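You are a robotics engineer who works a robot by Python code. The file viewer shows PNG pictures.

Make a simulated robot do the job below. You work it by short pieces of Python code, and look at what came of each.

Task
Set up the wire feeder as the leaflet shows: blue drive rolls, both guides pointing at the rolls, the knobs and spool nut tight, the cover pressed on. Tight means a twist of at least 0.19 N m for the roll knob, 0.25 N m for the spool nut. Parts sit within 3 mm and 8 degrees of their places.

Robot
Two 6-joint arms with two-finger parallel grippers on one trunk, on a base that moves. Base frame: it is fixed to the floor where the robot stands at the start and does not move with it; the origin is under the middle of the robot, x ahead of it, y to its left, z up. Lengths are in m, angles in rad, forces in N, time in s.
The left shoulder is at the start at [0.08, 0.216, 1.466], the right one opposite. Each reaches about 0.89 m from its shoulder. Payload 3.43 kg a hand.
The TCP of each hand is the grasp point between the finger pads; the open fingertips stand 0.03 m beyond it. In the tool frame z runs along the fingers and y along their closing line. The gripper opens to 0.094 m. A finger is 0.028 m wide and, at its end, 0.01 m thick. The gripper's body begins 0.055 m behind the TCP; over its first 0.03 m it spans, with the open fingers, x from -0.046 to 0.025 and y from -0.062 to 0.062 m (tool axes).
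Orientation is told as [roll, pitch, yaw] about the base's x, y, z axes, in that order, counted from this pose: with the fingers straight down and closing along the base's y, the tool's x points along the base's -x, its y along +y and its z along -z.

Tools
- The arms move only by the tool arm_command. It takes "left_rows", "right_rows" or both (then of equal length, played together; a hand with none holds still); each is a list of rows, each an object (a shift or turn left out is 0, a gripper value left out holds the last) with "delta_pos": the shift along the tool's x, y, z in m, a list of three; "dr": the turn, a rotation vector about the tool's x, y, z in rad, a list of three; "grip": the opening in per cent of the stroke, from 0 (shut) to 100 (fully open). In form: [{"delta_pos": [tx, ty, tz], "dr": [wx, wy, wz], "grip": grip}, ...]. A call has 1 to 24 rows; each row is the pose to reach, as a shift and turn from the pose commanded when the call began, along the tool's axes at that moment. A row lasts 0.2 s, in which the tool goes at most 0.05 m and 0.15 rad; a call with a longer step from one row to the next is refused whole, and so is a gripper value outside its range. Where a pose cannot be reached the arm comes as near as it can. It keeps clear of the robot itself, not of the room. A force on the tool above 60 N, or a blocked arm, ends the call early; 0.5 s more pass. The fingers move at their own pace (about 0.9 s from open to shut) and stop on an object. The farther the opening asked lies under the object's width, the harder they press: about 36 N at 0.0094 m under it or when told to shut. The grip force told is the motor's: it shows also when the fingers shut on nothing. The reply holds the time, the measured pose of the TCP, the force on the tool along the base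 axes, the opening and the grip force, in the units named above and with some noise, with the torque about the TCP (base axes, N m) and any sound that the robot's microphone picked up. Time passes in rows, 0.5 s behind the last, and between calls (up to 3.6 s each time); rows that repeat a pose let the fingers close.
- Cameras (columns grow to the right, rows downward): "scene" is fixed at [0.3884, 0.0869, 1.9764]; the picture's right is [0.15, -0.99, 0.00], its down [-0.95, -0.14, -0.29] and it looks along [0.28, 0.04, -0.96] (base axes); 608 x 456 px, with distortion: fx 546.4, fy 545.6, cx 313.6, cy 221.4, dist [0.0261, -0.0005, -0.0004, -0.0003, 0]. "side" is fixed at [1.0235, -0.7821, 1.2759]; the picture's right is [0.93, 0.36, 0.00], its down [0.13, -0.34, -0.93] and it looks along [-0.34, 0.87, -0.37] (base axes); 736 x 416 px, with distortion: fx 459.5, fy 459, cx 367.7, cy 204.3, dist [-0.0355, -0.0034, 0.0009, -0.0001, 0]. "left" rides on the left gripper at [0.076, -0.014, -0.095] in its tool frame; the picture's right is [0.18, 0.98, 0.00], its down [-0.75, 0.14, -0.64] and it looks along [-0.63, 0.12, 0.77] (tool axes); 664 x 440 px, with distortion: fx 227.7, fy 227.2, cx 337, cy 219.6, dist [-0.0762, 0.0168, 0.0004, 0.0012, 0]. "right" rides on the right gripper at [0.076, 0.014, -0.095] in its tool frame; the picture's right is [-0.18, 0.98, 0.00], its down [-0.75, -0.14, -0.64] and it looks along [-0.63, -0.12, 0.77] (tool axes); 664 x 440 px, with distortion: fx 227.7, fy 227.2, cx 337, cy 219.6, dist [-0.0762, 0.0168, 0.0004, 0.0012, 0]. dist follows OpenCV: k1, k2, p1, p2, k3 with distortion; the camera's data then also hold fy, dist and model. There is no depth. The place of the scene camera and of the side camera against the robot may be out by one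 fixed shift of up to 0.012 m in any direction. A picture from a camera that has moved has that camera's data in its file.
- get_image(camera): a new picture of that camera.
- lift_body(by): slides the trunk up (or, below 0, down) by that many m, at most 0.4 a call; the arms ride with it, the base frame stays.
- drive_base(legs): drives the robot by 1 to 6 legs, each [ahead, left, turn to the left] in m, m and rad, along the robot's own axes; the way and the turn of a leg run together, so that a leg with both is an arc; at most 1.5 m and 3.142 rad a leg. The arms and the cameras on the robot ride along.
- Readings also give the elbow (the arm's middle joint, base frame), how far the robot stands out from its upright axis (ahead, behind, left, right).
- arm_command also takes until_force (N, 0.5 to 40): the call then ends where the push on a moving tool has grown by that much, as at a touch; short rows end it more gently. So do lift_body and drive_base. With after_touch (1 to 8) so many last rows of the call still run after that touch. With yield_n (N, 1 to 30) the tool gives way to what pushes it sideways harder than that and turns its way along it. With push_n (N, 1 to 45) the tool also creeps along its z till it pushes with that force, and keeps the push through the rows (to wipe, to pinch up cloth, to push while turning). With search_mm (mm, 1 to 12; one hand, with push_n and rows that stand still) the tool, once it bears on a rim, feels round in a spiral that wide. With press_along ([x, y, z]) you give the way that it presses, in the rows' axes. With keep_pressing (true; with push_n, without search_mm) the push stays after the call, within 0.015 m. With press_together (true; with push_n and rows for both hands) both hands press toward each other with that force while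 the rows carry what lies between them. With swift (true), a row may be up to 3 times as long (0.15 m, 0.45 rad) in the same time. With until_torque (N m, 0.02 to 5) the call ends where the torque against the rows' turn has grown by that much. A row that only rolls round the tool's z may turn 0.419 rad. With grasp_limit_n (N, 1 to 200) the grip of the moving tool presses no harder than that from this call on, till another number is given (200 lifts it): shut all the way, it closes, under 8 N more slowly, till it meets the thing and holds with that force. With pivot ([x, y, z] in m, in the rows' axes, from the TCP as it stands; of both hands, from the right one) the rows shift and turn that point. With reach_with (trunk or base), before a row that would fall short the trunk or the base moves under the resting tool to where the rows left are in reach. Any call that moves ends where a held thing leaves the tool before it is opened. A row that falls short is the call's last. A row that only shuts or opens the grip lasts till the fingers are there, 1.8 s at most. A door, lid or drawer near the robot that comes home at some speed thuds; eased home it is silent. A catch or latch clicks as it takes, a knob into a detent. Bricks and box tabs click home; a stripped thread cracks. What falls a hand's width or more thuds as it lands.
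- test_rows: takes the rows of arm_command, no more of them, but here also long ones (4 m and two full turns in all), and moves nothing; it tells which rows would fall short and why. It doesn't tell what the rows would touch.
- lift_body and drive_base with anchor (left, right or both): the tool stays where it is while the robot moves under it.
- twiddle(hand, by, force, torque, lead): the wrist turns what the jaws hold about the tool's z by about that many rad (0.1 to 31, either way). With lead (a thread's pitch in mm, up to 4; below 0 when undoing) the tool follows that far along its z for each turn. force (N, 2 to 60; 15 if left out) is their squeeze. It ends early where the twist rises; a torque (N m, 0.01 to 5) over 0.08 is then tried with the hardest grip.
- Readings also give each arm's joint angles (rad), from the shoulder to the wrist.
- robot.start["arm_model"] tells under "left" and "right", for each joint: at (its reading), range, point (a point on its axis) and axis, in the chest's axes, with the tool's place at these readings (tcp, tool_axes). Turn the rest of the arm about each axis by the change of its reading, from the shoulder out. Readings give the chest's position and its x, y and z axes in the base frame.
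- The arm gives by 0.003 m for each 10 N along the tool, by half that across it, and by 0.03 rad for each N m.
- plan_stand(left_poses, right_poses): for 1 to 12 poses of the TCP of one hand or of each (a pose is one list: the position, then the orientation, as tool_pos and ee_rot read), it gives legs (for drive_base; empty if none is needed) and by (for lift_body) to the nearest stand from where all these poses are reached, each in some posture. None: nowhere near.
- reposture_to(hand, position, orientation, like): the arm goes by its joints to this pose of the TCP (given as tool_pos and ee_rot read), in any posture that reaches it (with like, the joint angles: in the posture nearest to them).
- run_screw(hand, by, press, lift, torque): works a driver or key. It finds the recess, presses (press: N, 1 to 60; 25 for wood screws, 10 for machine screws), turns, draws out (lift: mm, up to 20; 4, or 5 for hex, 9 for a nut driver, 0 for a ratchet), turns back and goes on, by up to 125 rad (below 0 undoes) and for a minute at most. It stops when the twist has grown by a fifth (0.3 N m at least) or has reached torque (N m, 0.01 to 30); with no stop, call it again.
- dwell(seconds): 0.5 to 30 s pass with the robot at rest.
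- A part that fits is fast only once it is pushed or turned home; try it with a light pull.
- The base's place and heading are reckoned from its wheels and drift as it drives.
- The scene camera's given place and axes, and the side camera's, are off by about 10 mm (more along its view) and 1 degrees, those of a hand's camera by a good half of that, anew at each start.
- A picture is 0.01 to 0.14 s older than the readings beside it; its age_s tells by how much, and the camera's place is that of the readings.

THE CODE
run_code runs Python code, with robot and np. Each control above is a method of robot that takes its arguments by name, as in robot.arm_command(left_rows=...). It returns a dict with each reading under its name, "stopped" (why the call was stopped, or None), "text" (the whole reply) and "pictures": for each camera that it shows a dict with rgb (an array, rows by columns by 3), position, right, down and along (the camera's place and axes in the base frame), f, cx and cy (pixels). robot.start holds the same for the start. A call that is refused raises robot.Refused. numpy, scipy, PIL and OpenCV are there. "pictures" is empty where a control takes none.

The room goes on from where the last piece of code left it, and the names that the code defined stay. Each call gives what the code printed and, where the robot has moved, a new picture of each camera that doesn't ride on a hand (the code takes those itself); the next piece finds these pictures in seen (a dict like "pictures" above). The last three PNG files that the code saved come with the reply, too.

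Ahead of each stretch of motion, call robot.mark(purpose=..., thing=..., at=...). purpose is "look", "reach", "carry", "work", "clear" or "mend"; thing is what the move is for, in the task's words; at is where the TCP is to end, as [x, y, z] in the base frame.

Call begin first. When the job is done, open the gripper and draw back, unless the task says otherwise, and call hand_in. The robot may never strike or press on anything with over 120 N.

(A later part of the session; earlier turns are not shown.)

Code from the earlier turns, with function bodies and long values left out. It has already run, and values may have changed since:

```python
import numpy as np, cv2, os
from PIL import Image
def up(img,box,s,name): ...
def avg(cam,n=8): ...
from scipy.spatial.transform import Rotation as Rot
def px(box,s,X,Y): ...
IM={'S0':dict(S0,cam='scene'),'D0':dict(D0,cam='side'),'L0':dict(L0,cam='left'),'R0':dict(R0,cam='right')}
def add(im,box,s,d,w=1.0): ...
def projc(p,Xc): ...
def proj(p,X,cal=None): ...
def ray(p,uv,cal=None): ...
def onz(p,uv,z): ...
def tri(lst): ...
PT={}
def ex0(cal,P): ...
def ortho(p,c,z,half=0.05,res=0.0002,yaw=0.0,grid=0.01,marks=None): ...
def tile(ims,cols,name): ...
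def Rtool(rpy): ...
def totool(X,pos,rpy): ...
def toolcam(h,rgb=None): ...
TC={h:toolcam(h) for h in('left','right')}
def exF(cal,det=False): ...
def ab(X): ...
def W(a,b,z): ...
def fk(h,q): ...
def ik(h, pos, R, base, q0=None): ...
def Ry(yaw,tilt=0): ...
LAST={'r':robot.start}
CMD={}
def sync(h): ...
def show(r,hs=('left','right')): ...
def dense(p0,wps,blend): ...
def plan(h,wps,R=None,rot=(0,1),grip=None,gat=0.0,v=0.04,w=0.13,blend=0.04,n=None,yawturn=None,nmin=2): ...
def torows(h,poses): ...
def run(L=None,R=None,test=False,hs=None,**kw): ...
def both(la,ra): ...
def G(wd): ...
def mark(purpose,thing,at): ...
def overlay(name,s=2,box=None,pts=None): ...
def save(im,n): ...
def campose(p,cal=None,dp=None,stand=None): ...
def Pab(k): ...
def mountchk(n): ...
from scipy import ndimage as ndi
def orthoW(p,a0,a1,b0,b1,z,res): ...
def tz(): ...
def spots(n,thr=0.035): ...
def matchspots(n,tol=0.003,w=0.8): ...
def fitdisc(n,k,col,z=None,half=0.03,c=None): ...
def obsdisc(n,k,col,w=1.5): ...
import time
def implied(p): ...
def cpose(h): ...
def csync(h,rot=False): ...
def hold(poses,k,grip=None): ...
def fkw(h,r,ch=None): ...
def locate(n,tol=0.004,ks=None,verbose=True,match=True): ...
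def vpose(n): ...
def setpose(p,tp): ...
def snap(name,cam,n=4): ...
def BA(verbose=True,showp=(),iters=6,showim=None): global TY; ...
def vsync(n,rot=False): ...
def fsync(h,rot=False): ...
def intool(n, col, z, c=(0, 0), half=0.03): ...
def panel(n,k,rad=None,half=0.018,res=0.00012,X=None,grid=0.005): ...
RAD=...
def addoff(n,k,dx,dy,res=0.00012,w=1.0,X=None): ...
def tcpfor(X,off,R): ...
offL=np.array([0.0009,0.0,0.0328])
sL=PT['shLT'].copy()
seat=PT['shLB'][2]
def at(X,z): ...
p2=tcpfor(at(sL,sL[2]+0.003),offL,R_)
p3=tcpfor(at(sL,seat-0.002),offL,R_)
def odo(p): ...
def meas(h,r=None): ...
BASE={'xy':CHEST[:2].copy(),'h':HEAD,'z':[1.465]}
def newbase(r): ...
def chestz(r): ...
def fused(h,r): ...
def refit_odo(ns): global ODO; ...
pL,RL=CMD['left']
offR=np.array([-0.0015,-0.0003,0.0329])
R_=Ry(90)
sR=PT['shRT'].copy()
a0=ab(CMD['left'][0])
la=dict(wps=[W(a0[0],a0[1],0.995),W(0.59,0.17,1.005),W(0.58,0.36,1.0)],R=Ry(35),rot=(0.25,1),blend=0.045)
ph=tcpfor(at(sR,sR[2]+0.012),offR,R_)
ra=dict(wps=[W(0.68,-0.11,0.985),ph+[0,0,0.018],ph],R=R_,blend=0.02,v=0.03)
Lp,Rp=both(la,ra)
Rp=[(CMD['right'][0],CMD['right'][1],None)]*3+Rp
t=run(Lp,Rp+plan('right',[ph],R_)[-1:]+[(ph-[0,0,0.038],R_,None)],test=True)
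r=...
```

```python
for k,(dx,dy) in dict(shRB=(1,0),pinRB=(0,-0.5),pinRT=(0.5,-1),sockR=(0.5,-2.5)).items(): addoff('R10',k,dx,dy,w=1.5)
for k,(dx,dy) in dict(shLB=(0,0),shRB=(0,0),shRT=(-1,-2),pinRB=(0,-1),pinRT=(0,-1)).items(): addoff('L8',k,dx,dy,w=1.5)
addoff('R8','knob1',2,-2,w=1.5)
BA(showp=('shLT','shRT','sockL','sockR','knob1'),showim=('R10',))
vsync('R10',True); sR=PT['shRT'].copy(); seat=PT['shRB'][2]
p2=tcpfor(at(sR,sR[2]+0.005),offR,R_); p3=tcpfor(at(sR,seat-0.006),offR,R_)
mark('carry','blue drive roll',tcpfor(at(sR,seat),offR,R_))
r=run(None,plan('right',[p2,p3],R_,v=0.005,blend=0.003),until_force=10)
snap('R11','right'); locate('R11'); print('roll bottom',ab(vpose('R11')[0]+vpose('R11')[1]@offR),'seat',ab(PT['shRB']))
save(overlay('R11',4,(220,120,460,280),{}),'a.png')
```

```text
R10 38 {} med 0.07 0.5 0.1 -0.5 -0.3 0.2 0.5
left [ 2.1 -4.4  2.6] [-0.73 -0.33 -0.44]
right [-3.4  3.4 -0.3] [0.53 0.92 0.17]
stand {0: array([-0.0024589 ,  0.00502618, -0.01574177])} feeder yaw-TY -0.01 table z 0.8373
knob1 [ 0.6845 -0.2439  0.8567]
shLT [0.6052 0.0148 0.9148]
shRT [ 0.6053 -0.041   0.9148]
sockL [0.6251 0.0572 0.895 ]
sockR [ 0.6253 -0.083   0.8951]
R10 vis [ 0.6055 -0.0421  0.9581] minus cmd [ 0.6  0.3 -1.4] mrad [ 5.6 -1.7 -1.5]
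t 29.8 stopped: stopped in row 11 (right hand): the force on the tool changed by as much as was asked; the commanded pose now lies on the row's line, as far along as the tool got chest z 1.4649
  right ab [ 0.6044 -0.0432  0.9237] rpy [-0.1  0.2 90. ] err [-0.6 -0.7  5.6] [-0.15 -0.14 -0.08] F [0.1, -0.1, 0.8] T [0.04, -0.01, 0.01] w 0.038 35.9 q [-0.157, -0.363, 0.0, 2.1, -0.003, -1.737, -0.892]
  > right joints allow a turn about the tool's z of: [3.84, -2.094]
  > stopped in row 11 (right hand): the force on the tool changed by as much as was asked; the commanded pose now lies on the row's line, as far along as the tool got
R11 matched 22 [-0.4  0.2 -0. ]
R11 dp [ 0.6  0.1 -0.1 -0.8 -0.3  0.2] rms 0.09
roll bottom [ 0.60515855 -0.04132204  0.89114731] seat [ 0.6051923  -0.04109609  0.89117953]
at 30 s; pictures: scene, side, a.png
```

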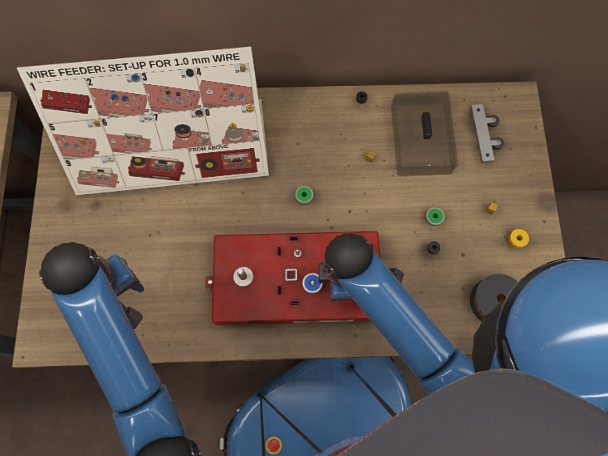

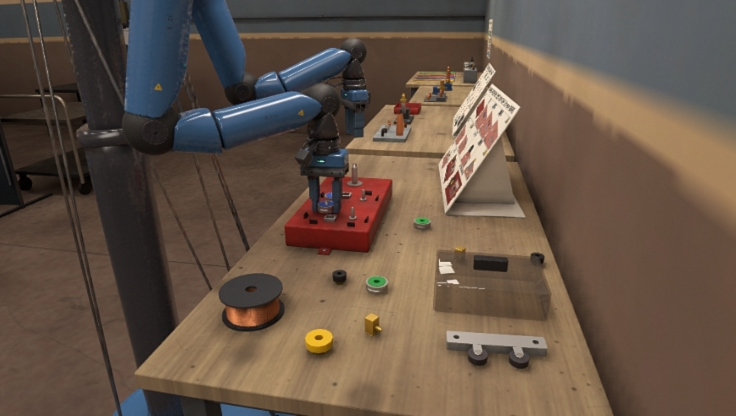

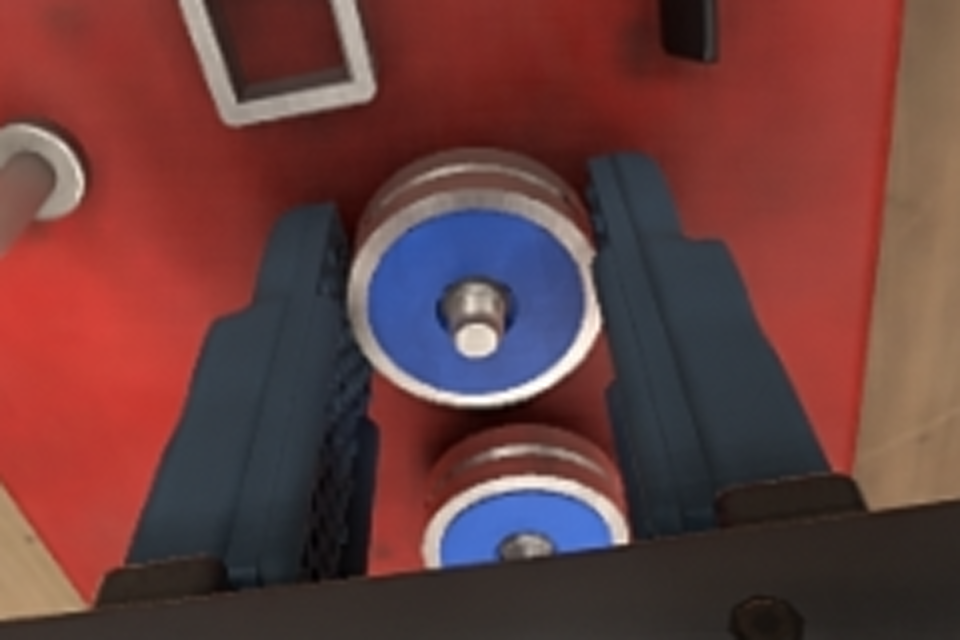

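```python
vsync('R11',False)
p,R=CMD['right']; K=Pab('knob1')
mark('clear','blue drive roll',p+[0,0,0.04])
r=run(None,[(p,R,G(0.048))])
mark('reach','roll knob',W(K[0],K[1],0.9))
r=run(None,plan('right',[p+[0,0,0.05],W(K[0],K[1],0.965),W(K[0],K[1],0.9)],Ry(90),grip=G(0.044),gat=0.4,blend=0.035))
snap('R12','right'); locate('R12')
save(overlay('R12',pts={k:v for k,v in PT.items() if 'spot' not in k}),'a.png')
tile([panel('R12','knob1',[0.0125,0.0045],0.02),panel('R12','guideB',[],0.02),panel('R12','spool',[0.05,0.009],0.06,0.0003)],5,'b.png')
```

```text
R11 vis [ 0.6048 -0.0427  0.9241] minus cmd [-0.2 -0.2  6. ] mrad [-2.9 -2.7 -1.5]
t 30.4 stopped: None chest z 1.465
  right ab [ 0.6045 -0.0432  0.9234] rpy [-0.1  0.2 90. ] err [-0.3 -0.5 -0.7] [-0.21 -0.15 -0.08] F [-0.6, 0.2, -0.4] T [0.0, 0.02, 0.02] w 0.0479 0.0 q [-0.157, -0.363, 0.0, 2.098, -0.003, -1.737, -0.892]
  > right joints allow a turn about the tool's z of: [3.84, -2.094]
t 31.9 stopped: None chest z 1.465
  right ab [ 0.6583 -0.1771  0.9684] rpy [ 0.   0.2 90. ] err [-26.2  66.8  68.4] [-0.23 -0.04 -0.08] F [0.7, 0.6, -0.3] T [-0.03, 0.04, -0.02] w 0.0442 0.0 q [0.489, -0.337, 0.0, 2.218, -0.003, -1.881, -1.538]
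  > right hand out of reach, approached as far as the arm can: row 6 (row 6: the arm would meet the robot's body; short by 0.011 m and 0.0 rad)
  > right joints allow a turn about the tool's z of: [4.538, -1.396]
R12 matched 60 [-0.9 -0.3 -0. ]
R12 dp [ 0.8  0.1 -0.   0.3 -0.5  0.8] rms 0.5
at 32 s; pictures: scene, side, a.png
```

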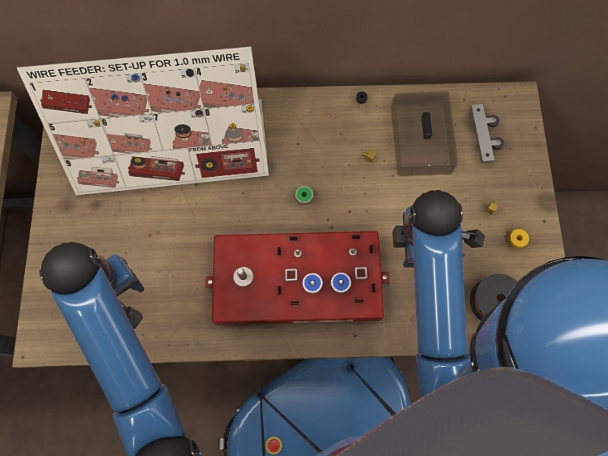

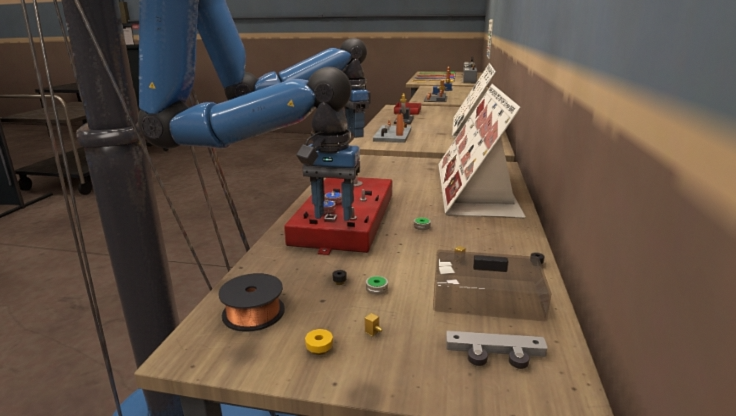

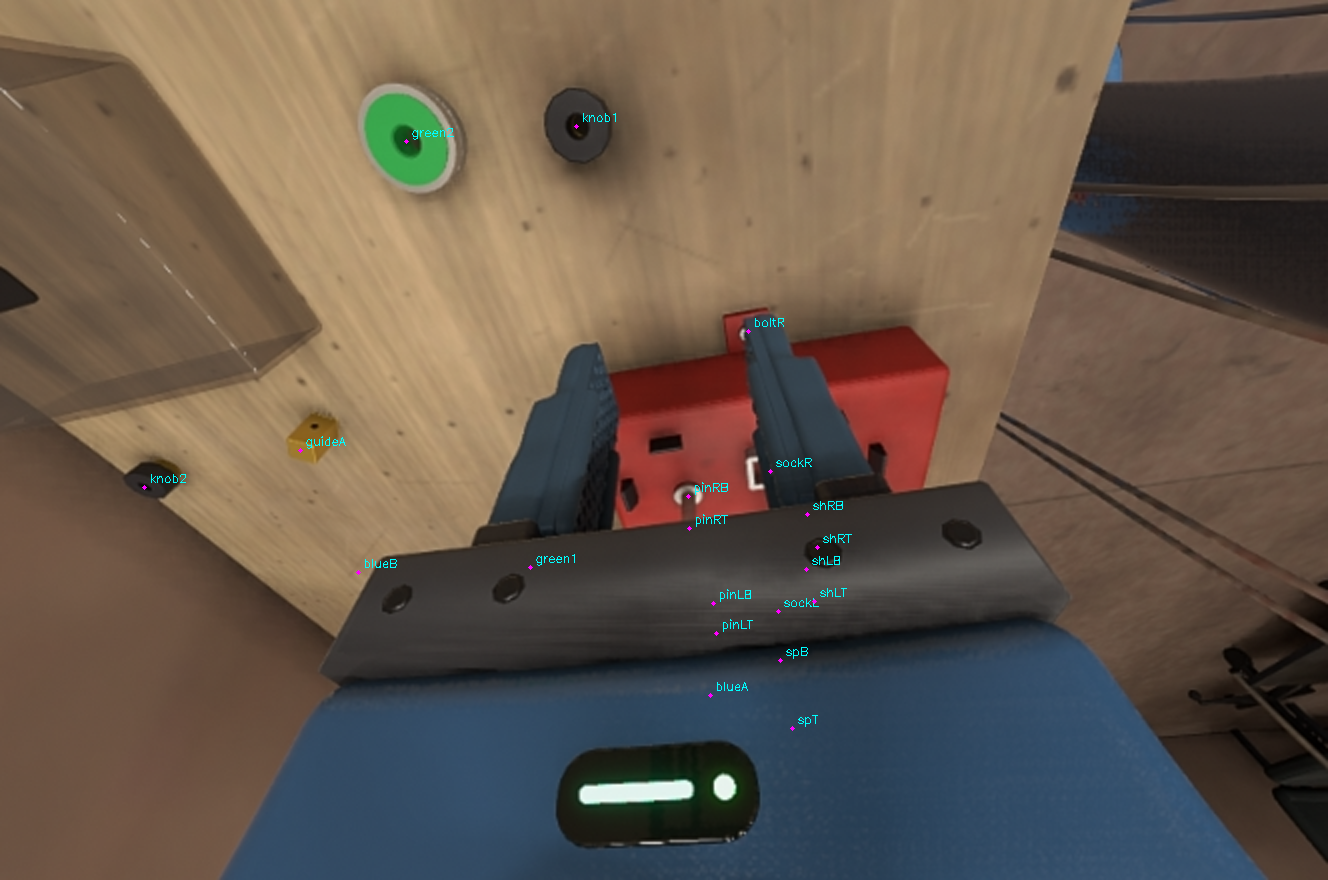

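```python
vsync('R12',True)
def probe(h,poses):
    t=robot.test_rows(**{h+'_rows':torows(h,[(p,R,None) for p,R in poses])})['text']
    return 'ok' if 'every row' in t else t[t.find('short:')+7:][:150]
R90=Ry(90)
K=Pab('knob1')
for via in ([],[(0.70,-0.18,0.96)],[(0.72,-0.2,0.96)]):
    for z in(0.93,0.9,0.8735):
        print(via,z,probe('right',[(W(*v),R90) for v in via]+[(W(K[0]+0.005,K[1],0.95),R90),(W(K[0],K[1],z),R90)]))
print('map at z=.96 (min a for each b)')
for z in (0.98,0.93):
  for b in(-0.4,-0.3,-0.25,-0.2,-0.15,-0.1,-0.083,-0.04,0.0):
    ok=None
    for a in np.arange(0.72,0.55,-0.01):
        if probe('right',[(W(0.74,-0.177,0.97),R90),(W(0.74,b,z),R90),(W(a,b,z),R90)])!='ok': break
        ok=a
    q=ik('right',W(ok or 0.72,b,z),R90,(*BASE['xy'],BASE['h'],1.465),LAST['r']['right_joint angles'])[0]
    print(z,b,ok,q.round(2),fk('right',q)[2][3].round(3))
```

```text
R12 vis [ 0.6581 -0.1767  0.9679] minus cmd [-26.4  67.2  67.9] mrad [-2.8 -1.2 -1.3]
[] 0.93 row 1, 2 (row 1: the arm would meet the robot's body; short by 0.076 m and 0.0 rad; the last pose is in reach with the trunk moved by -0.05 m; with re
[] 0.9 row 1, 2 (row 1: the arm would meet the robot's body; short by 0.076 m and 0.0 rad; the last pose is in reach with the trunk moved by -0.05 m; with re
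[] 0.8735 row 1, 2 (row 1: the arm would meet the robot's body; short by 0.076 m and 0.0 rad; the last pose is in reach with the trunk moved by -0.1 m; with rea
[(0.7, -0.18, 0.96)] 0.93 row 3 (row 3: the arm would meet the robot's body; short by 0.006 m and 0.0 rad; the last pose is in reach with the trunk moved by -0.05 m; with reach
[(0.7, -0.18, 0.96)] 0.9 row 3 (row 3: the arm would meet the robot's body; short by 0.025 m and 0.0 rad; the last pose is in reach with the trunk moved by -0.05 m; with reach
[(0.7, -0.18, 0.96)] 0.8735 row 3 (row 3: the arm would meet the robot's body; short by 0.044 m and 0.0 rad; the last pose is in reach with the trunk moved by -0.1 m; with reach_
[(0.72, -0.2, 0.96)] 0.93 row 3 (row 3: the arm would meet the robot's body; short by 0.007 m and 0.0 rad; the last pose is in reach with the trunk moved by -0.05 m; with reach
[(0.72, -0.2, 0.96)] 0.9 row 3 (row 3: the arm would meet the robot's body; short by 0.024 m and 0.0 rad; the last pose is in reach with the trunk moved by -0.05 m; with reach
[(0.72, -0.2, 0.96)] 0.8735 row 3 (row 3: the arm would meet the robot's body; short by 0.043 m and 0.0 rad; the last pose is in reach with the trunk moved by -0.1 m; with reach_
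map at z=.96 (min a for each b)
0.98 -0.4 0.5599999999999998 [ 1.55 -0.26  0.    2.19 -0.   -1.94 -2.6 ] [ 0.079 -0.16  -0.36 ]
0.98 -0.3 0.6699999999999999 [ 0.97 -0.21  0.    2.16 -0.   -1.95 -2.02] [ 0.057 -0.182 -0.362]
0.98 -0.25 0.6799999999999999 [ 0.78 -0.24  0.    2.18 -0.   -1.94 -1.83] [ 0.045 -0.181 -0.361]
0.98 -0.2 0.6699999999999999 [ 0.59 -0.29  0.    2.22 -0.   -1.93 -1.64] [ 0.023 -0.177 -0.358]
0.98 -0.15 0.6099999999999999 [ 0.34 -0.47  0.    2.34  0.   -1.88 -1.39] [-0.043 -0.172 -0.34 ]
0.98 -0.1 0.5599999999999998 [-0.04 -0.56  0.    2.39  0.   -1.83 -1.01] [-0.081 -0.222 -0.327]
0.98 -0.083 0.5599999999999998 [-0.13 -0.53  0.    2.38  0.   -1.85 -0.92] [-0.07  -0.235 -0.331]
0.98 -0.04 0.5599999999999998 [-0.31 -0.44  0.    2.32  0.   -1.89 -0.74] [-0.034 -0.252 -0.344]
0.98 0.0 0.5599999999999998 [-0.43 -0.34  0.    2.26  0.   -1.92 -0.62] [ 0.001 -0.251 -0.354]
0.93 -0.4 0.5799999999999998 [ 1.48 -0.25  0.    2.03 -0.   -1.78 -2.53] [ 0.075 -0.162 -0.36 ]
0.93 -0.3 0.6799999999999999 [ 0.96 -0.21  0.    2.   -0.   -1.79 -2.01] [ 0.056 -0.182 -0.362]
0.93 -0.25 0.69 [ 0.77 -0.24  0.    2.02 -0.   -1.78 -1.82] [ 0.045 -0.182 -0.361]
0.93 -0.2 0.6799999999999999 [ 0.59 -0.29  0.    2.06 -0.   -1.77 -1.64] [ 0.024 -0.178 -0.358]
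0.93 -0.15 0.6199999999999999 [ 0.35 -0.45  0.    2.18  0.   -1.72 -1.4 ] [-0.038 -0.172 -0.342]
0.93 -0.1 0.5599999999999998 [-0.04 -0.57  0.    2.24  0.   -1.67 -1.01] [-0.085 -0.222 -0.325]
0.93 -0.083 0.5599999999999998 [-0.13 -0.54  0.    2.23  0.   -1.69 -0.92] [-0.074 -0.236 -0.33 ]
0.93 -0.04 0.5599999999999998 [-0.31 -0.45  0.    2.18  0.   -1.72 -0.74] [-0.04  -0.254 -0.342]
0.93 0.0 0.5599999999999998 [-0.43 -0.36  0.    2.12  0.   -1.75 -0.62] [-0.006 -0.255 -0.352]
at 32 s; pictures: scene, side
```

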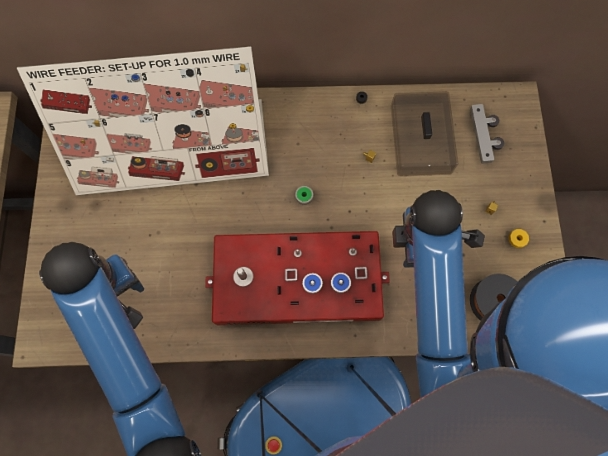

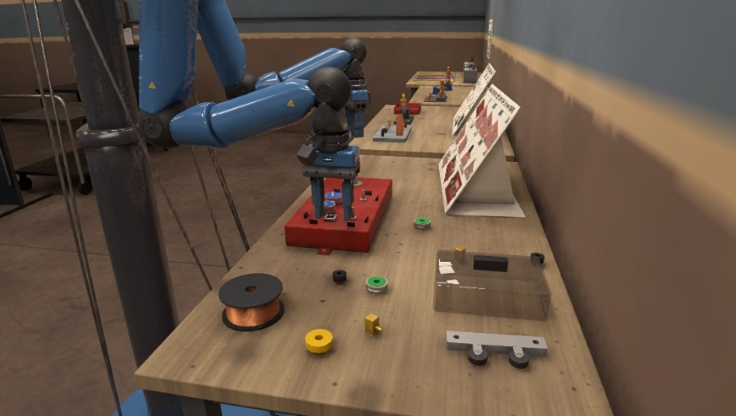

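```python
def safe(L=None,R=None,**kw):
    a={h+'_rows':torows(h,x) for h,x in (('left',L),('right',R)) if x}
    if L and R:
        n=max(len(L),len(R)); a={h+'_rows':torows(h,list(x)+[x[-1]]*(n-len(x))) for h,x in (('left',L),('right',R))}
    t=robot.test_rows(**a)['text']
    if 'every row' not in t: raise RuntimeError(t)
    return run(L,R,**kw)
tile([panel('R12','knob1',[0.0125,0.0045],0.02)],5,'b.png')
mark('reach','roll knob',W(K[0],K[1],0.8735))
r=safe(None,plan('right',[W(0.69,-0.2,0.965),W(K[0],K[1],0.958)],R90,v=0.025,blend=0.02))
snap('R13','right'); locate('R13'); vsync('R13',True)
save(overlay('R13',pts={k:v for k,v in PT.items() if 'spot' not in k}),'a.png')
tile([panel('R12','knob1',[0.0125,0.0045],0.02),panel('R13','knob1',[0.0125,0.0045],0.02)],5,'b.png')
```

```text
t 33.4 stopped: None chest z 1.465
  right ab [ 0.6849 -0.2425  0.959 ] rpy [ 0.2  0.  90.2] err [0.4 1.4 1. ] [-0.03  0.17  0.1 ] F [0.1, 0.1, 0.2] T [0.01, 0.0, -0.03] w 0.0442 0.2 q [0.749, -0.244, 0.0, 2.114, 0.0, -1.871, -1.799]
  > right joints allow a turn about the tool's z of: [4.712, -1.047]
R13 matched 57 [-0.5  0.4 -0. ]
R13 dp [ 0.4 -0.2 -0.2  0.2 -0.4 -0.5] rms 0.52
R13 vis [ 0.6845 -0.2428  0.958 ] minus cmd [0.  1.1 0. ] mrad [ 0.1  1.  -0.4]
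at 33 s; pictures: scene, side, a.png, b.png
```

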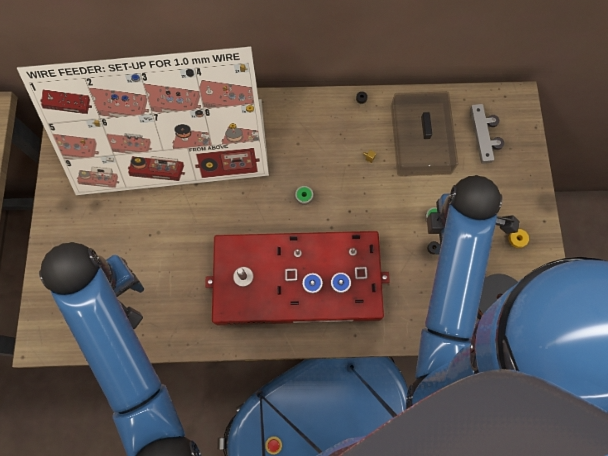

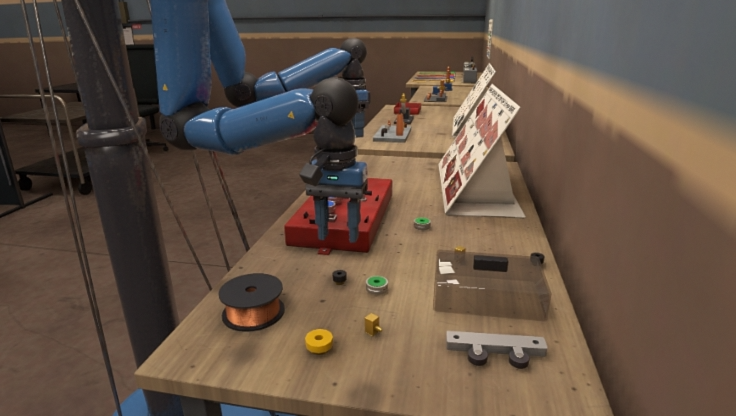

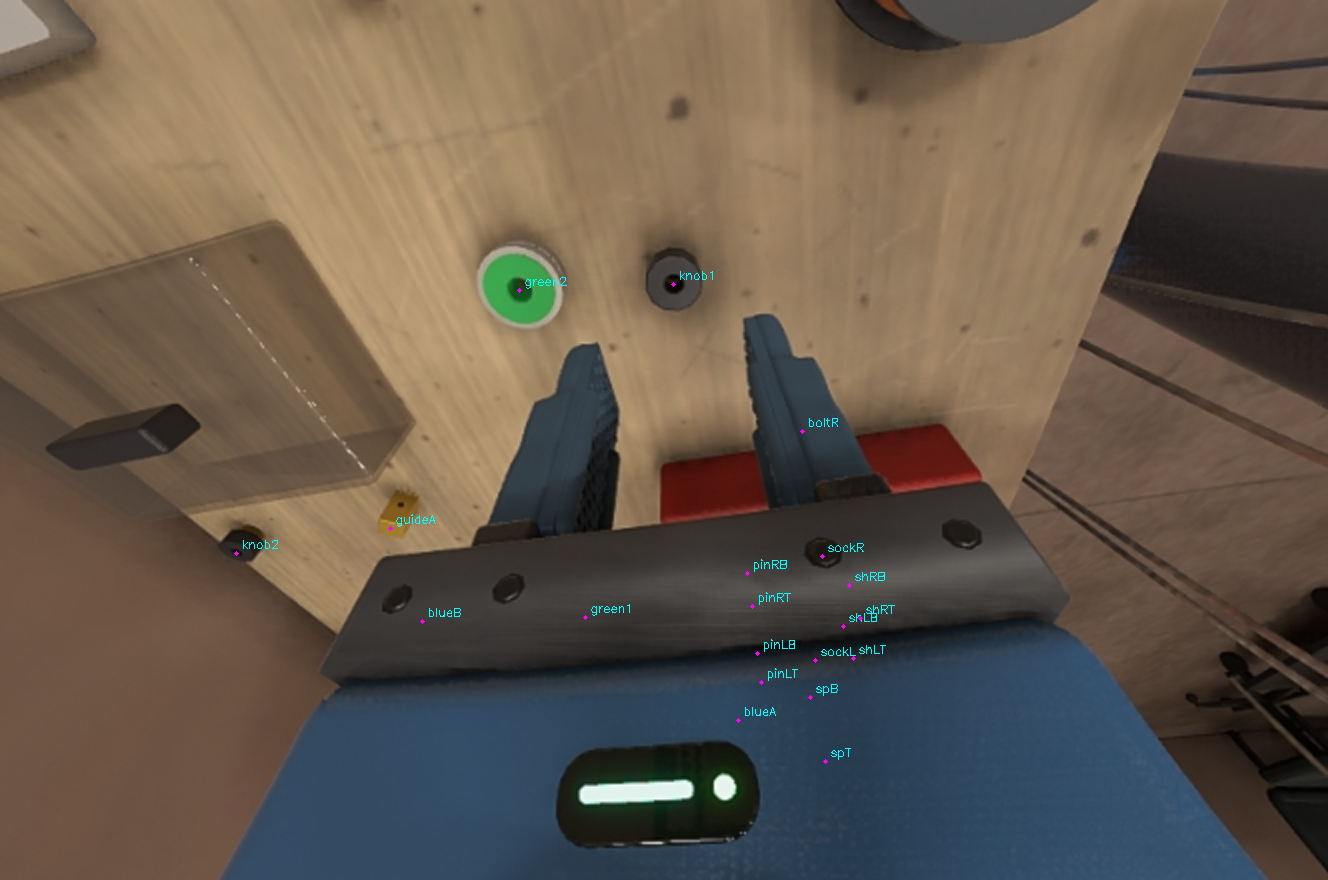

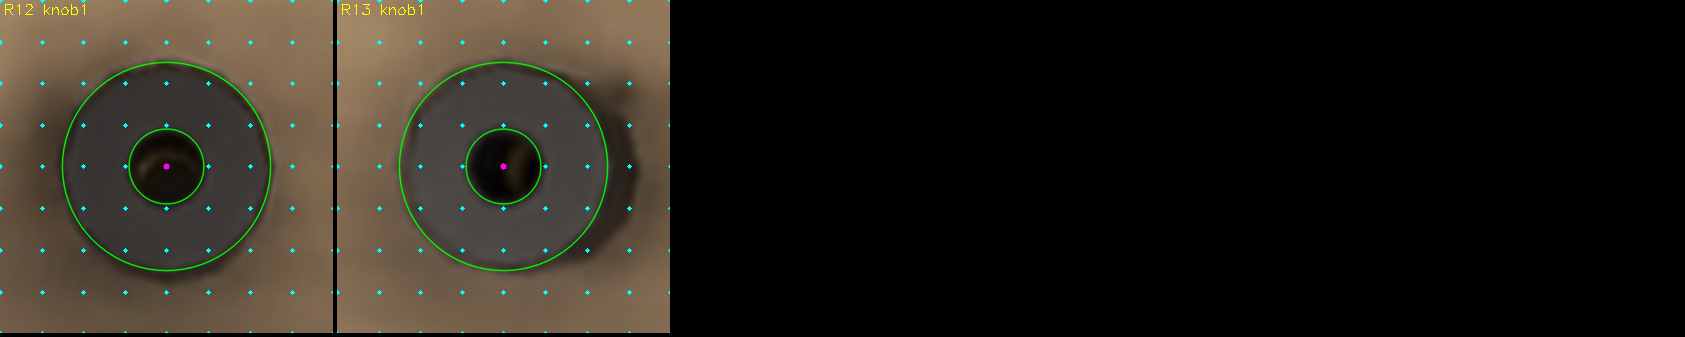

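```python
def lift(by,**kw):
    z0=chestz(LAST['r']); r=robot.lift_body(by=by,**kw); dz=chestz(r)-z0
    anc=kw.get('anchor')
    for h in CMD:
        if anc not in(h,'both'): CMD[h]=(CMD[h][0]+[0,0,dz],CMD[h][1])
    show(r); print('dz',dz,r['trunk travel left (down, up)']); return r
mark('reach','roll knob',W(K[0],K[1],0.8735))
r=lift(-0.079)
snap('R14','right'); locate('R14'); vsync('R14',True)
tile([panel('R14','knob1',[0.0125,0.0045],0.02),overlay('R14',3,(220,120,460,280),{})],5,'b.png')
```

```text
t 34.9 stopped: None chest z 1.3868
  left ab [0.5813 0.3592 0.9215] rpy [-0.1 -0.1 35.2] err [ 1.3 -0.8  0.5] [ 0.04 -0.12  0.09] F [-0.1, 0.1, -0.1] T [-0.02, 0.0, -0.02] w 0.0499 0.0 q [-0.087, 0.164, 0.0, 1.812, -0.002, -1.974, 0.178]
  right ab [ 0.6846 -0.2423  0.8791] rpy [ 0.1  0.1 90.2] err [0.1 0.5 0.1] [-0.07 -0.01  0.12] F [0.2, -0.1, -1.2] T [0.01, 0.03, 0.0] w 0.0442 0.1 q [0.747, -0.243, 0.0, 2.112, -0.002, -1.871, -1.796]
dz -0.07899999999999996 [-0.718, 0.122]
R14 matched 42 [-2.1 -0.7 -0. ]
R14 dp [ 1.3  0.3  0.5 -0.5 -1.3  0.4] rms 0.58
R14 vis [ 0.6856 -0.2425  0.8794] minus cmd [1.1 0.3 0.4] mrad [-2.2 -0.7 -0.3]
at 35 s; pictures: scene, side
```

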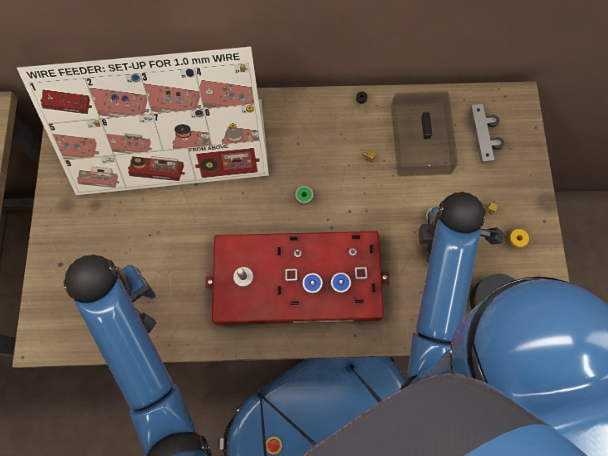

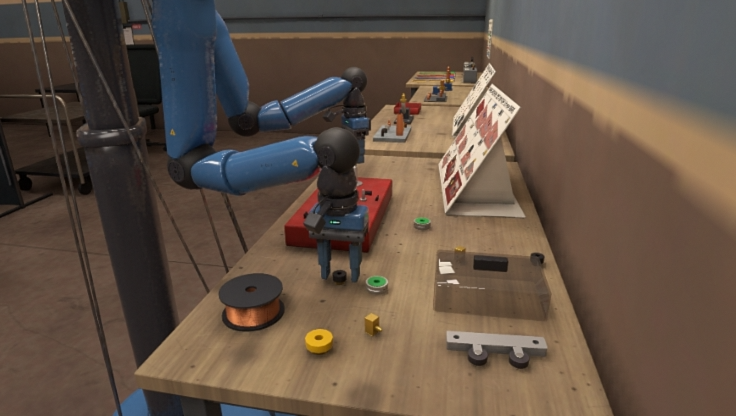

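```python
CNT=[0]
def out(im):
    CNT[0]+=1; n='p%03d.png'%CNT[0]; Image.fromarray(im).save(n); time.sleep(0.05)
def tl(ims,cols=5):
    CNT[0]+=1; tile(ims,cols,'p%03d.png'%CNT[0]); time.sleep(0.05)
def NS(): return {k:v for k,v in PT.items() if 'spot' not in k and k not in GONE}
GONE={'blueA','blueB'}
tl([panel('R14','knob1',[0.0125,0.0045],0.02),overlay('R14',3,(220,120,460,280),{})])
```

```text
at 35 s; pictures: none, as the robot has not moved
```

```python
print(os.getcwd(),sorted(os.listdir('.')))
print(Image.open('p001.png').size)
```

```text
/workdir/runs/start0 ['.link', '.mark', '.new', '.shown', 'a.png', 'b.png', 'c.png', 'l.png', 'leaf.png', 'now.json', 'p001.png', 'pics', 'printed.txt', 'r.png']
(3620, 484)
at 35 s; pictures: none, as the robot has not moved
```

View /workdir/runs/start0/p001.png

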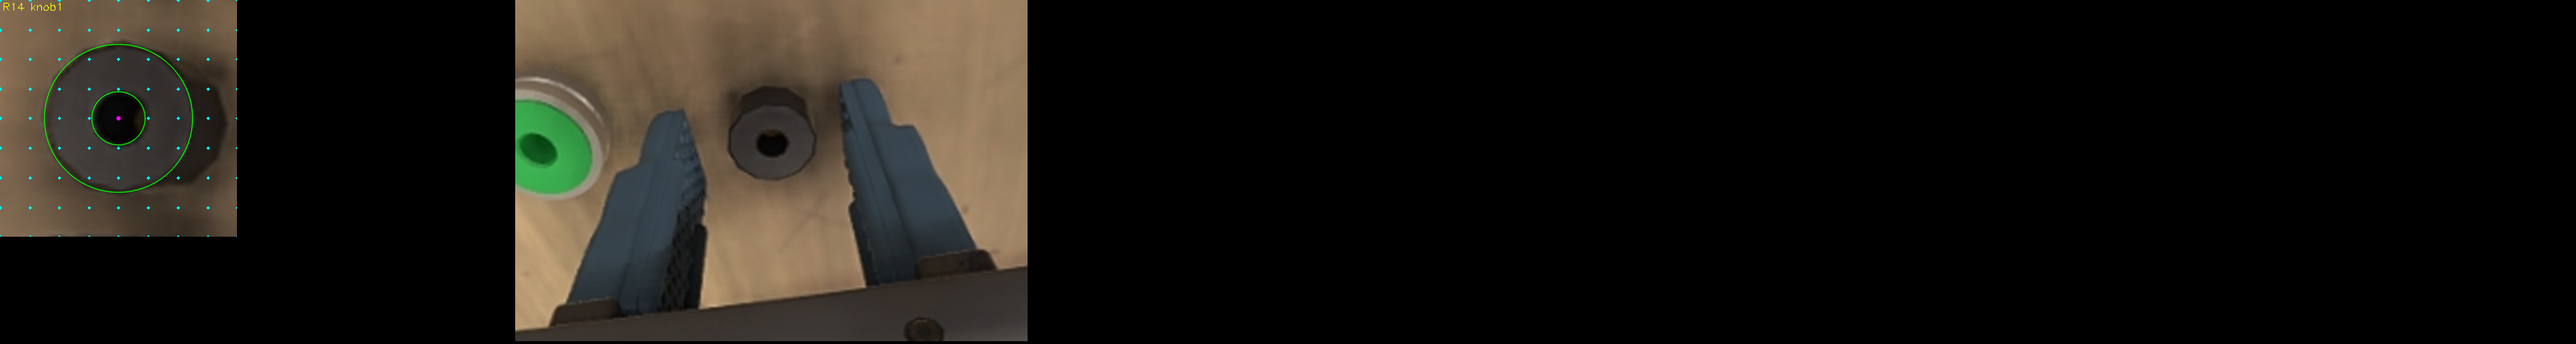

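```python
def tl(ims,cols=5):
    CNT[0]+=1; tile(ims,min(cols,len(ims)),'p%03d.png'%CNT[0]); time.sleep(0.05)
def tpanel(n,z,rad=(),c=(0,0),half=0.02,res=0.0001,grid=0.005):
    # view in the tool frame: up = +x, left = +y
    p=dict(TC[IM[n]['cam']],rgb=IM[n]['rgb']); im=ortho(p,[c[0],c[1],z],z,half,res,0,grid); N=im.shape[0]
    for r_ in rad: cv2.circle(im,(N//2*16,N//2*16),int(r_/res*16),(0,255,0),1,cv2.LINE_AA,4)
    cv2.putText(im,n+' tool',(3,14),0,0.5,(255,255,0),1); return im
def holefit(n,z,c=(0,0),r=0.0045,tool=True):
    p=dict(TC[IM[n]['cam']],rgb=IM[n]['rgb']) if tool else IM[n]; half=r*1.9; res=0.00005
    im=ortho(p,[c[0],c[1],z],z,half,res,0,0).astype(float); N=im.shape[0]; g=im[...,2]
    yy,xx=np.mgrid[:N,:N]; rr=np.hypot(yy-N/2,xx-N/2)*res
    hi=np.median(g[(rr>r*1.45)&(rr<r*1.85)]); lo=np.percentile(g[rr<r*0.8],30); m=ndi.binary_fill_holes(g<(hi+lo)/2)
    lab,nl=ndi.label(m); j=np.argmax(ndi.sum(m&(rr<r),lab,range(1,nl+1)))+1; ci=ndi.center_of_mass(lab==j)
    return np.array([c[0]-(ci[0]+0.5-N/2)*res,c[1]-(ci[1]+0.5-N/2)*res,z]),2*np.sqrt((lab==j).sum()/np.pi)*res
K=Pab('knob1')
r=safe(None,hold(plan('right',[W(K[0],K[1],0.8735)],R90,v=0.005),1,0))
snap('R15','right'); locate('R15'); pv,Rv=vpose('R15'); zt=pv[2]-PT['knob1'][2]; print('knob top in tool z',zt,holefit('R15',zt))
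mark('carry','roll knob',at(PT['shLT'],0.95))
r=lift(0.06)
snap('R16','right'); X,d=holefit('R16',zt); print(X,d)
offK=np.array([X[0],X[1],pv[2]-tz()]); print(offK)
ph=tcpfor(at(PT['shLT'],PT['shLT'][2]+0.008),offK,R90); print(ab(ph))
Rp=plan('right',[W(0.70,-0.215,0.968),W(0.67,-0.12,0.972),ph+[0,0,0.012],ph],R90,v=0.035,blend=0.02)
r=safe(None,Rp)
snap('R17','right'); locate('R17'); print(holefit('R17',zt))
out(overlay('R17',pts=NS())); tl([tpanel('R15',zt,[0.0125,0.0045]),tpanel('R17',zt,[0.0125,0.0045]),panel('R17','shRT',[0.003]),panel('R17','sockR')])
```

```text
t 36.7 stopped: None chest z 1.3867
  right ab [ 0.6842 -0.2439  0.8716] rpy [ 0.   0.1 90.5] err [-0.3  0.  -1.9] [-0.06 -0.01  0.38] F [0.4, 1.0, -0.3] T [-0.02, 0.0, 0.03] w 0.025 35.7 q [0.754, -0.248, 0.0, 2.098, -0.002, -1.85, -1.81]
  > right joints allow a turn about the tool's z of: [4.712, -1.047]
R15 matched 41 [-0.4  0.2 -0. ]
R15 dp [ 0.6 -0.1  0.2 -0.1  0.7 -0.6] rms 0.75
knob top in tool z 0.016263829134155028 (array([-0.00018408, -0.00014334,  0.01626383]), np.float64(0.008996303221940144))
t 38.0 stopped: None chest z 1.447
  left ab [0.5794 0.3602 0.98  ] rpy [-0.1 -0.1 35.2] err [-0.6  0.2 -1. ] [ 0.04 -0.12  0.09] F [-0.7, 1.5, 0.1] T [-0.04, -0.03, 0.01] w 0.0499 0.1 q [-0.087, 0.164, 0.0, 1.81, -0.002, -1.972, 0.178]
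  right ab [ 0.6838 -0.2442  0.9337] rpy [ 0.   0.1 90.5] err [-0.7 -0.3  0.2] [-0.06 -0.01  0.38] F [0.6, 0.0, 0.1] T [-0.02, 0.02, -0.03] w 0.025 36.0 q [0.754, -0.248, 0.0, 2.098, -0.002, -1.85, -1.808]
dz 0.05999999999999983 [-0.778, 0.062]
[-0.00015198 -0.00013563  0.01626383] 0.009067318264096133
[-0.00015198 -0.00013563  0.03566935]
[0.60511435 0.01464262 0.95849127]
t 40.7 stopped: None chest z 1.447
  right ab [0.6027 0.0132 0.9587] rpy [ 0.  -0.1 90.5] err [-2.4 -1.5  0.2] [0.06 0.01 0.38] F [0.1, 0.2, 0.5] T [0.02, -0.02, 0.0] w 0.025 36.2 q [-0.33, -0.229, 0.0, 2.166, 0.0, -1.937, -0.726]
  > right joints allow a turn about the tool's z of: [3.665, -2.269]
R17 matched 26 [-0.5  0.9  0. ]
R17 dp [ 0.8  0.  -0.1 -1.4  0.3 -1.1] rms 0.13
(array([-9.10979008e-05, -1.43964332e-04,  1.62638291e-02]), np.float64(0.00925597676457581))
at 41 s; pictures: scene, side, p002.png, p003.png
```

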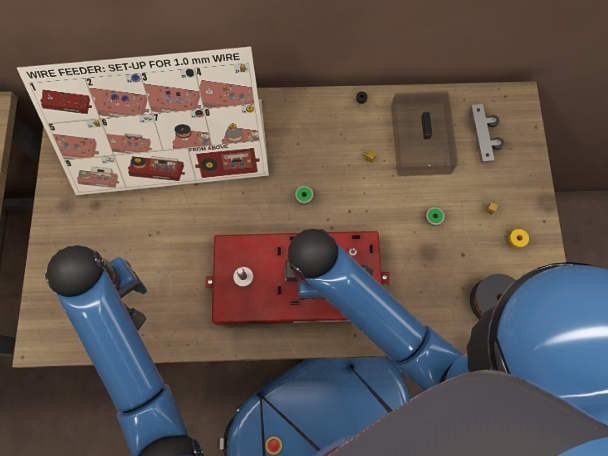

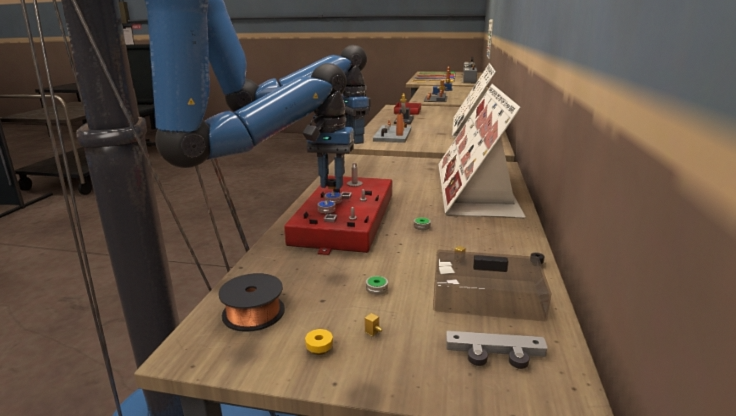

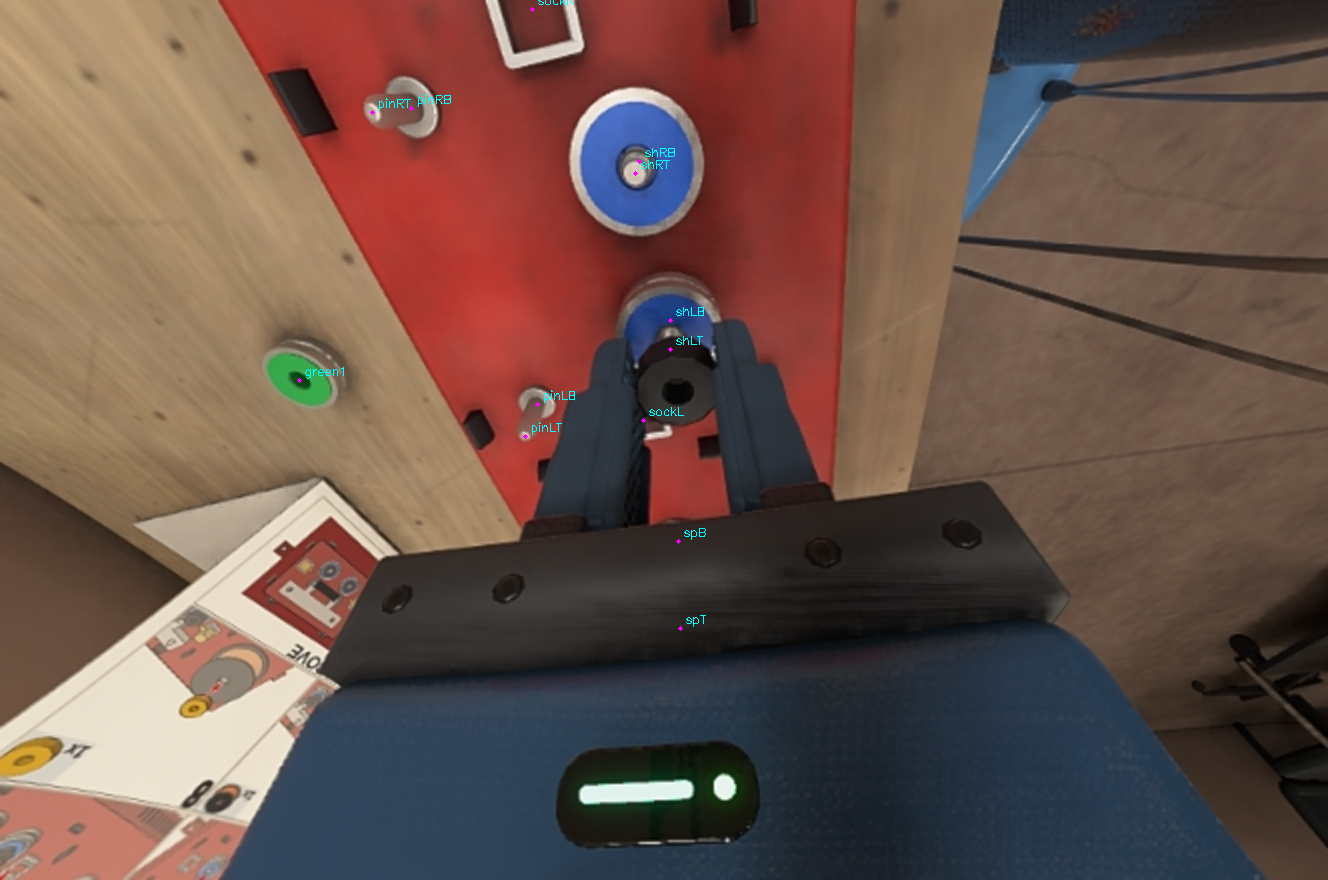

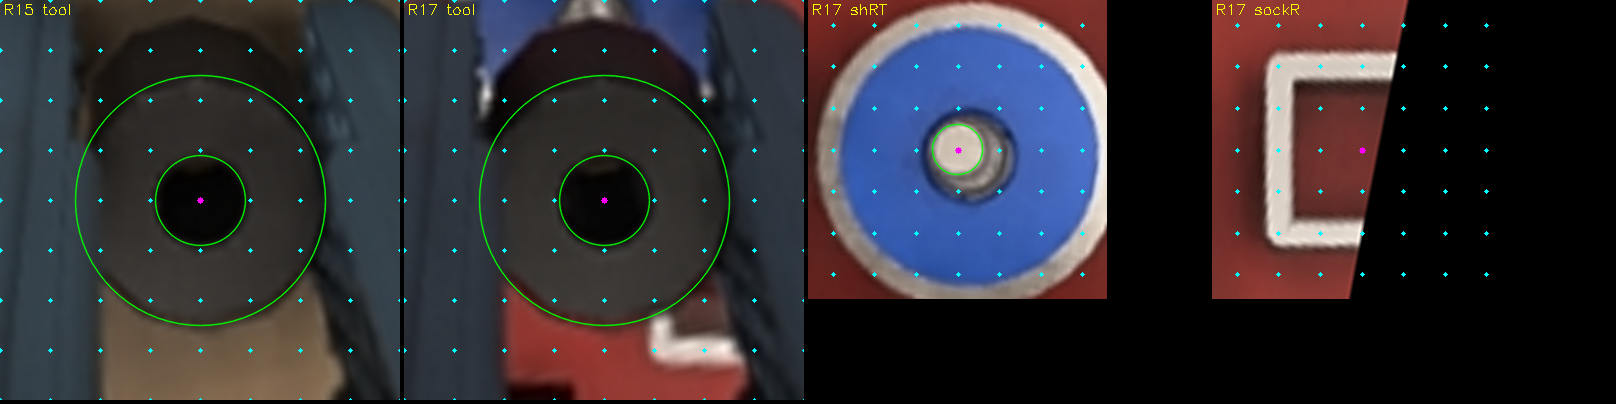

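```python
vsync('R17',True)
p2=tcpfor(at(PT['shLT'],PT['shLT'][2]+0.003),offK,R90); p3=tcpfor(at(PT['shLT'],0.905),offK,R90)
mark('carry','roll knob',p3)
r=safe(None,plan('right',[p2,p3],R90,v=0.003,blend=0.002),until_force=4)
snap('R18','right'); locate('R18'); print('knob bottom',ab(vpose('R18')[0]+vpose('R18')[1]@offK),'tip',ab(PT['shLT']),holefit('R18',zt))
out(overlay('R18',4,(220,120,460,280),{}))
```

```text
R17 vis [0.6031 0.0142 0.9591] minus cmd [-2.  -0.4  0.7] mrad [-1.1  0.1  4.8]
t 42.5 stopped: stopped in row 7 (right hand): the force on the tool changed by as much as was asked; the commanded pose now lies on the row's line, as far along as the tool got chest z 1.4461
  right ab [0.604  0.0144 0.9481] rpy [ 0.1  0.2 90.5] err [-1.1 -0.3  7.4] [-0.19  0.09  0.38] F [-2.6, 0.4, 0.9] T [-0.07, 0.1, -0.03] w 0.025 36.1 q [-0.321, -0.23, 0.0, 2.131, 0.002, -1.904, -0.733]
  > right joints allow a turn about the tool's z of: [3.665, -2.269]
  > stopped in row 7 (right hand): the force on the tool changed by as much as was asked; the commanded pose now lies on the row's line, as far along as the tool got
R18 matched 24 [-0.1  0.6  0. ]
R18 dp [ 0.6 -0.   0.1 -1.7  0.5  0. ] rms 0.21
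knob bottom [0.60499112 0.01449665 0.91236969] tip [0.60524998 0.0147946  0.91482193] (array([-2.40373169e-04, -1.60153497e-06,  1.62638291e-02]), np.float64(0.00901609553707238))
at 43 s; pictures: scene, side, p004.png
```

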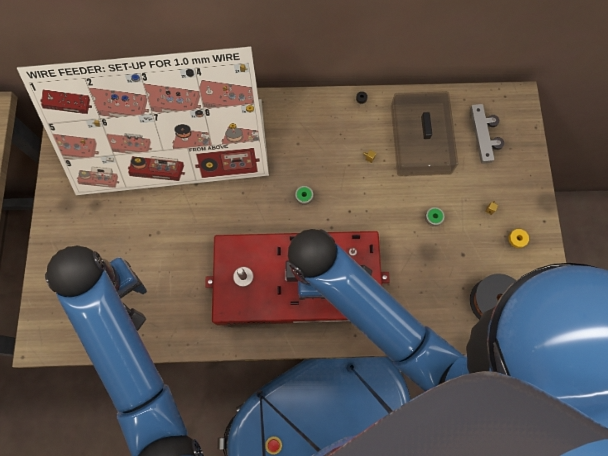

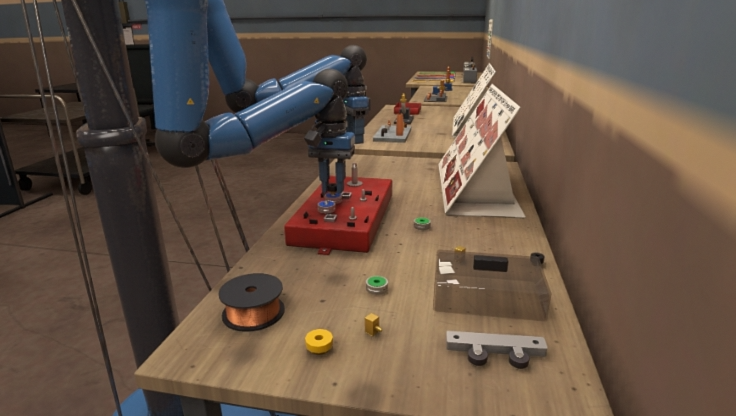

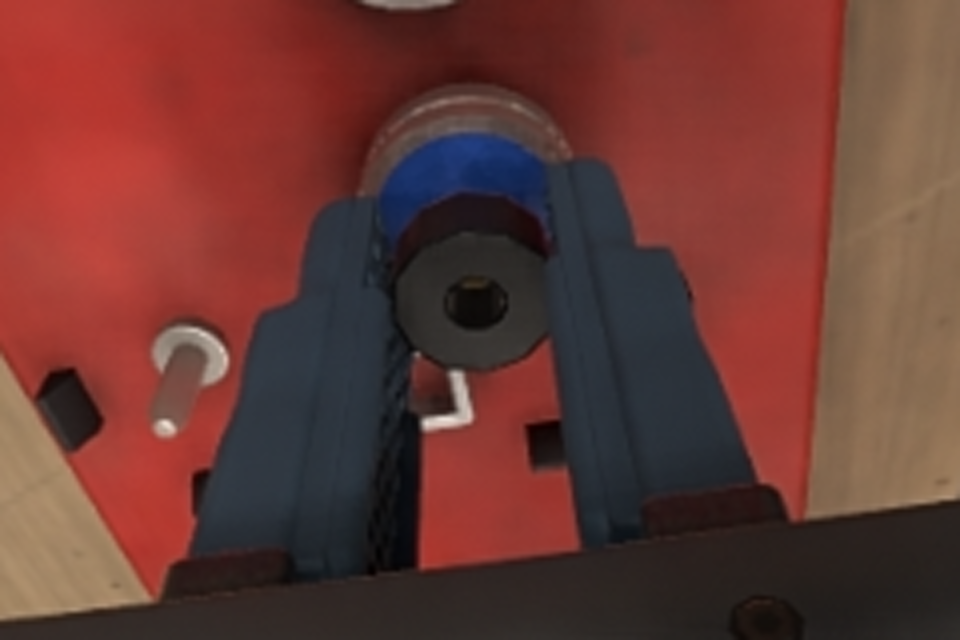

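```python
vsync('R18',False)
def spin(h,ang,step=0.3,shift=(0,0,0),dz=0.0,grip=None):
    p,R=CMD[h]; n=int(np.ceil(abs(ang)/step))
    return [(p+np.array(shift)+[0,0,dz*(i+1)/n],R@Rot.from_euler('z',ang*(i+1)/n).as_matrix(),grip) for i in range(n)]
mark('work','roll knob',CMD['right'][0])
z0=vpose('R18')[0][2]
r=safe(None,spin('right',3.3,0.3,shift=(-0.0005,0,0)),push_n=4,until_torque=0.2)
snap('R19','right'); locate('R19'); print('knob bottom',ab(vpose('R19')[0]+vpose('R19')[1]@offK),holefit('R19',zt))
out(overlay('R19',pts=NS()))
```

```text
R18 vis [0.605  0.0145 0.948 ] minus cmd [-0.1 -0.2  7.4] mrad [-3.6  3.1  4.9]
Traceback (most recent call last):
  File "code41", line 8, in <module>
    r=safe(None,spin('right',3.3,0.3,shift=(-0.0005,0,0)),push_n=4,until_torque=0.2)
  File "code35", line 7, in safe
    if 'every row' not in t: raise RuntimeError(t)
                             ^^^^^^^^^^^^^^^^^^^^^
RuntimeError: right hand would fall short: row 11 (row 11: joint 6 at its end (1 is at the shoulder); short by 0.001 m and 0.698 rad; another posture of the arm reaches the last pose; with reach_with the robot looks for a place from which the rows are in reach)
at 43 s; pictures: scene, side
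```

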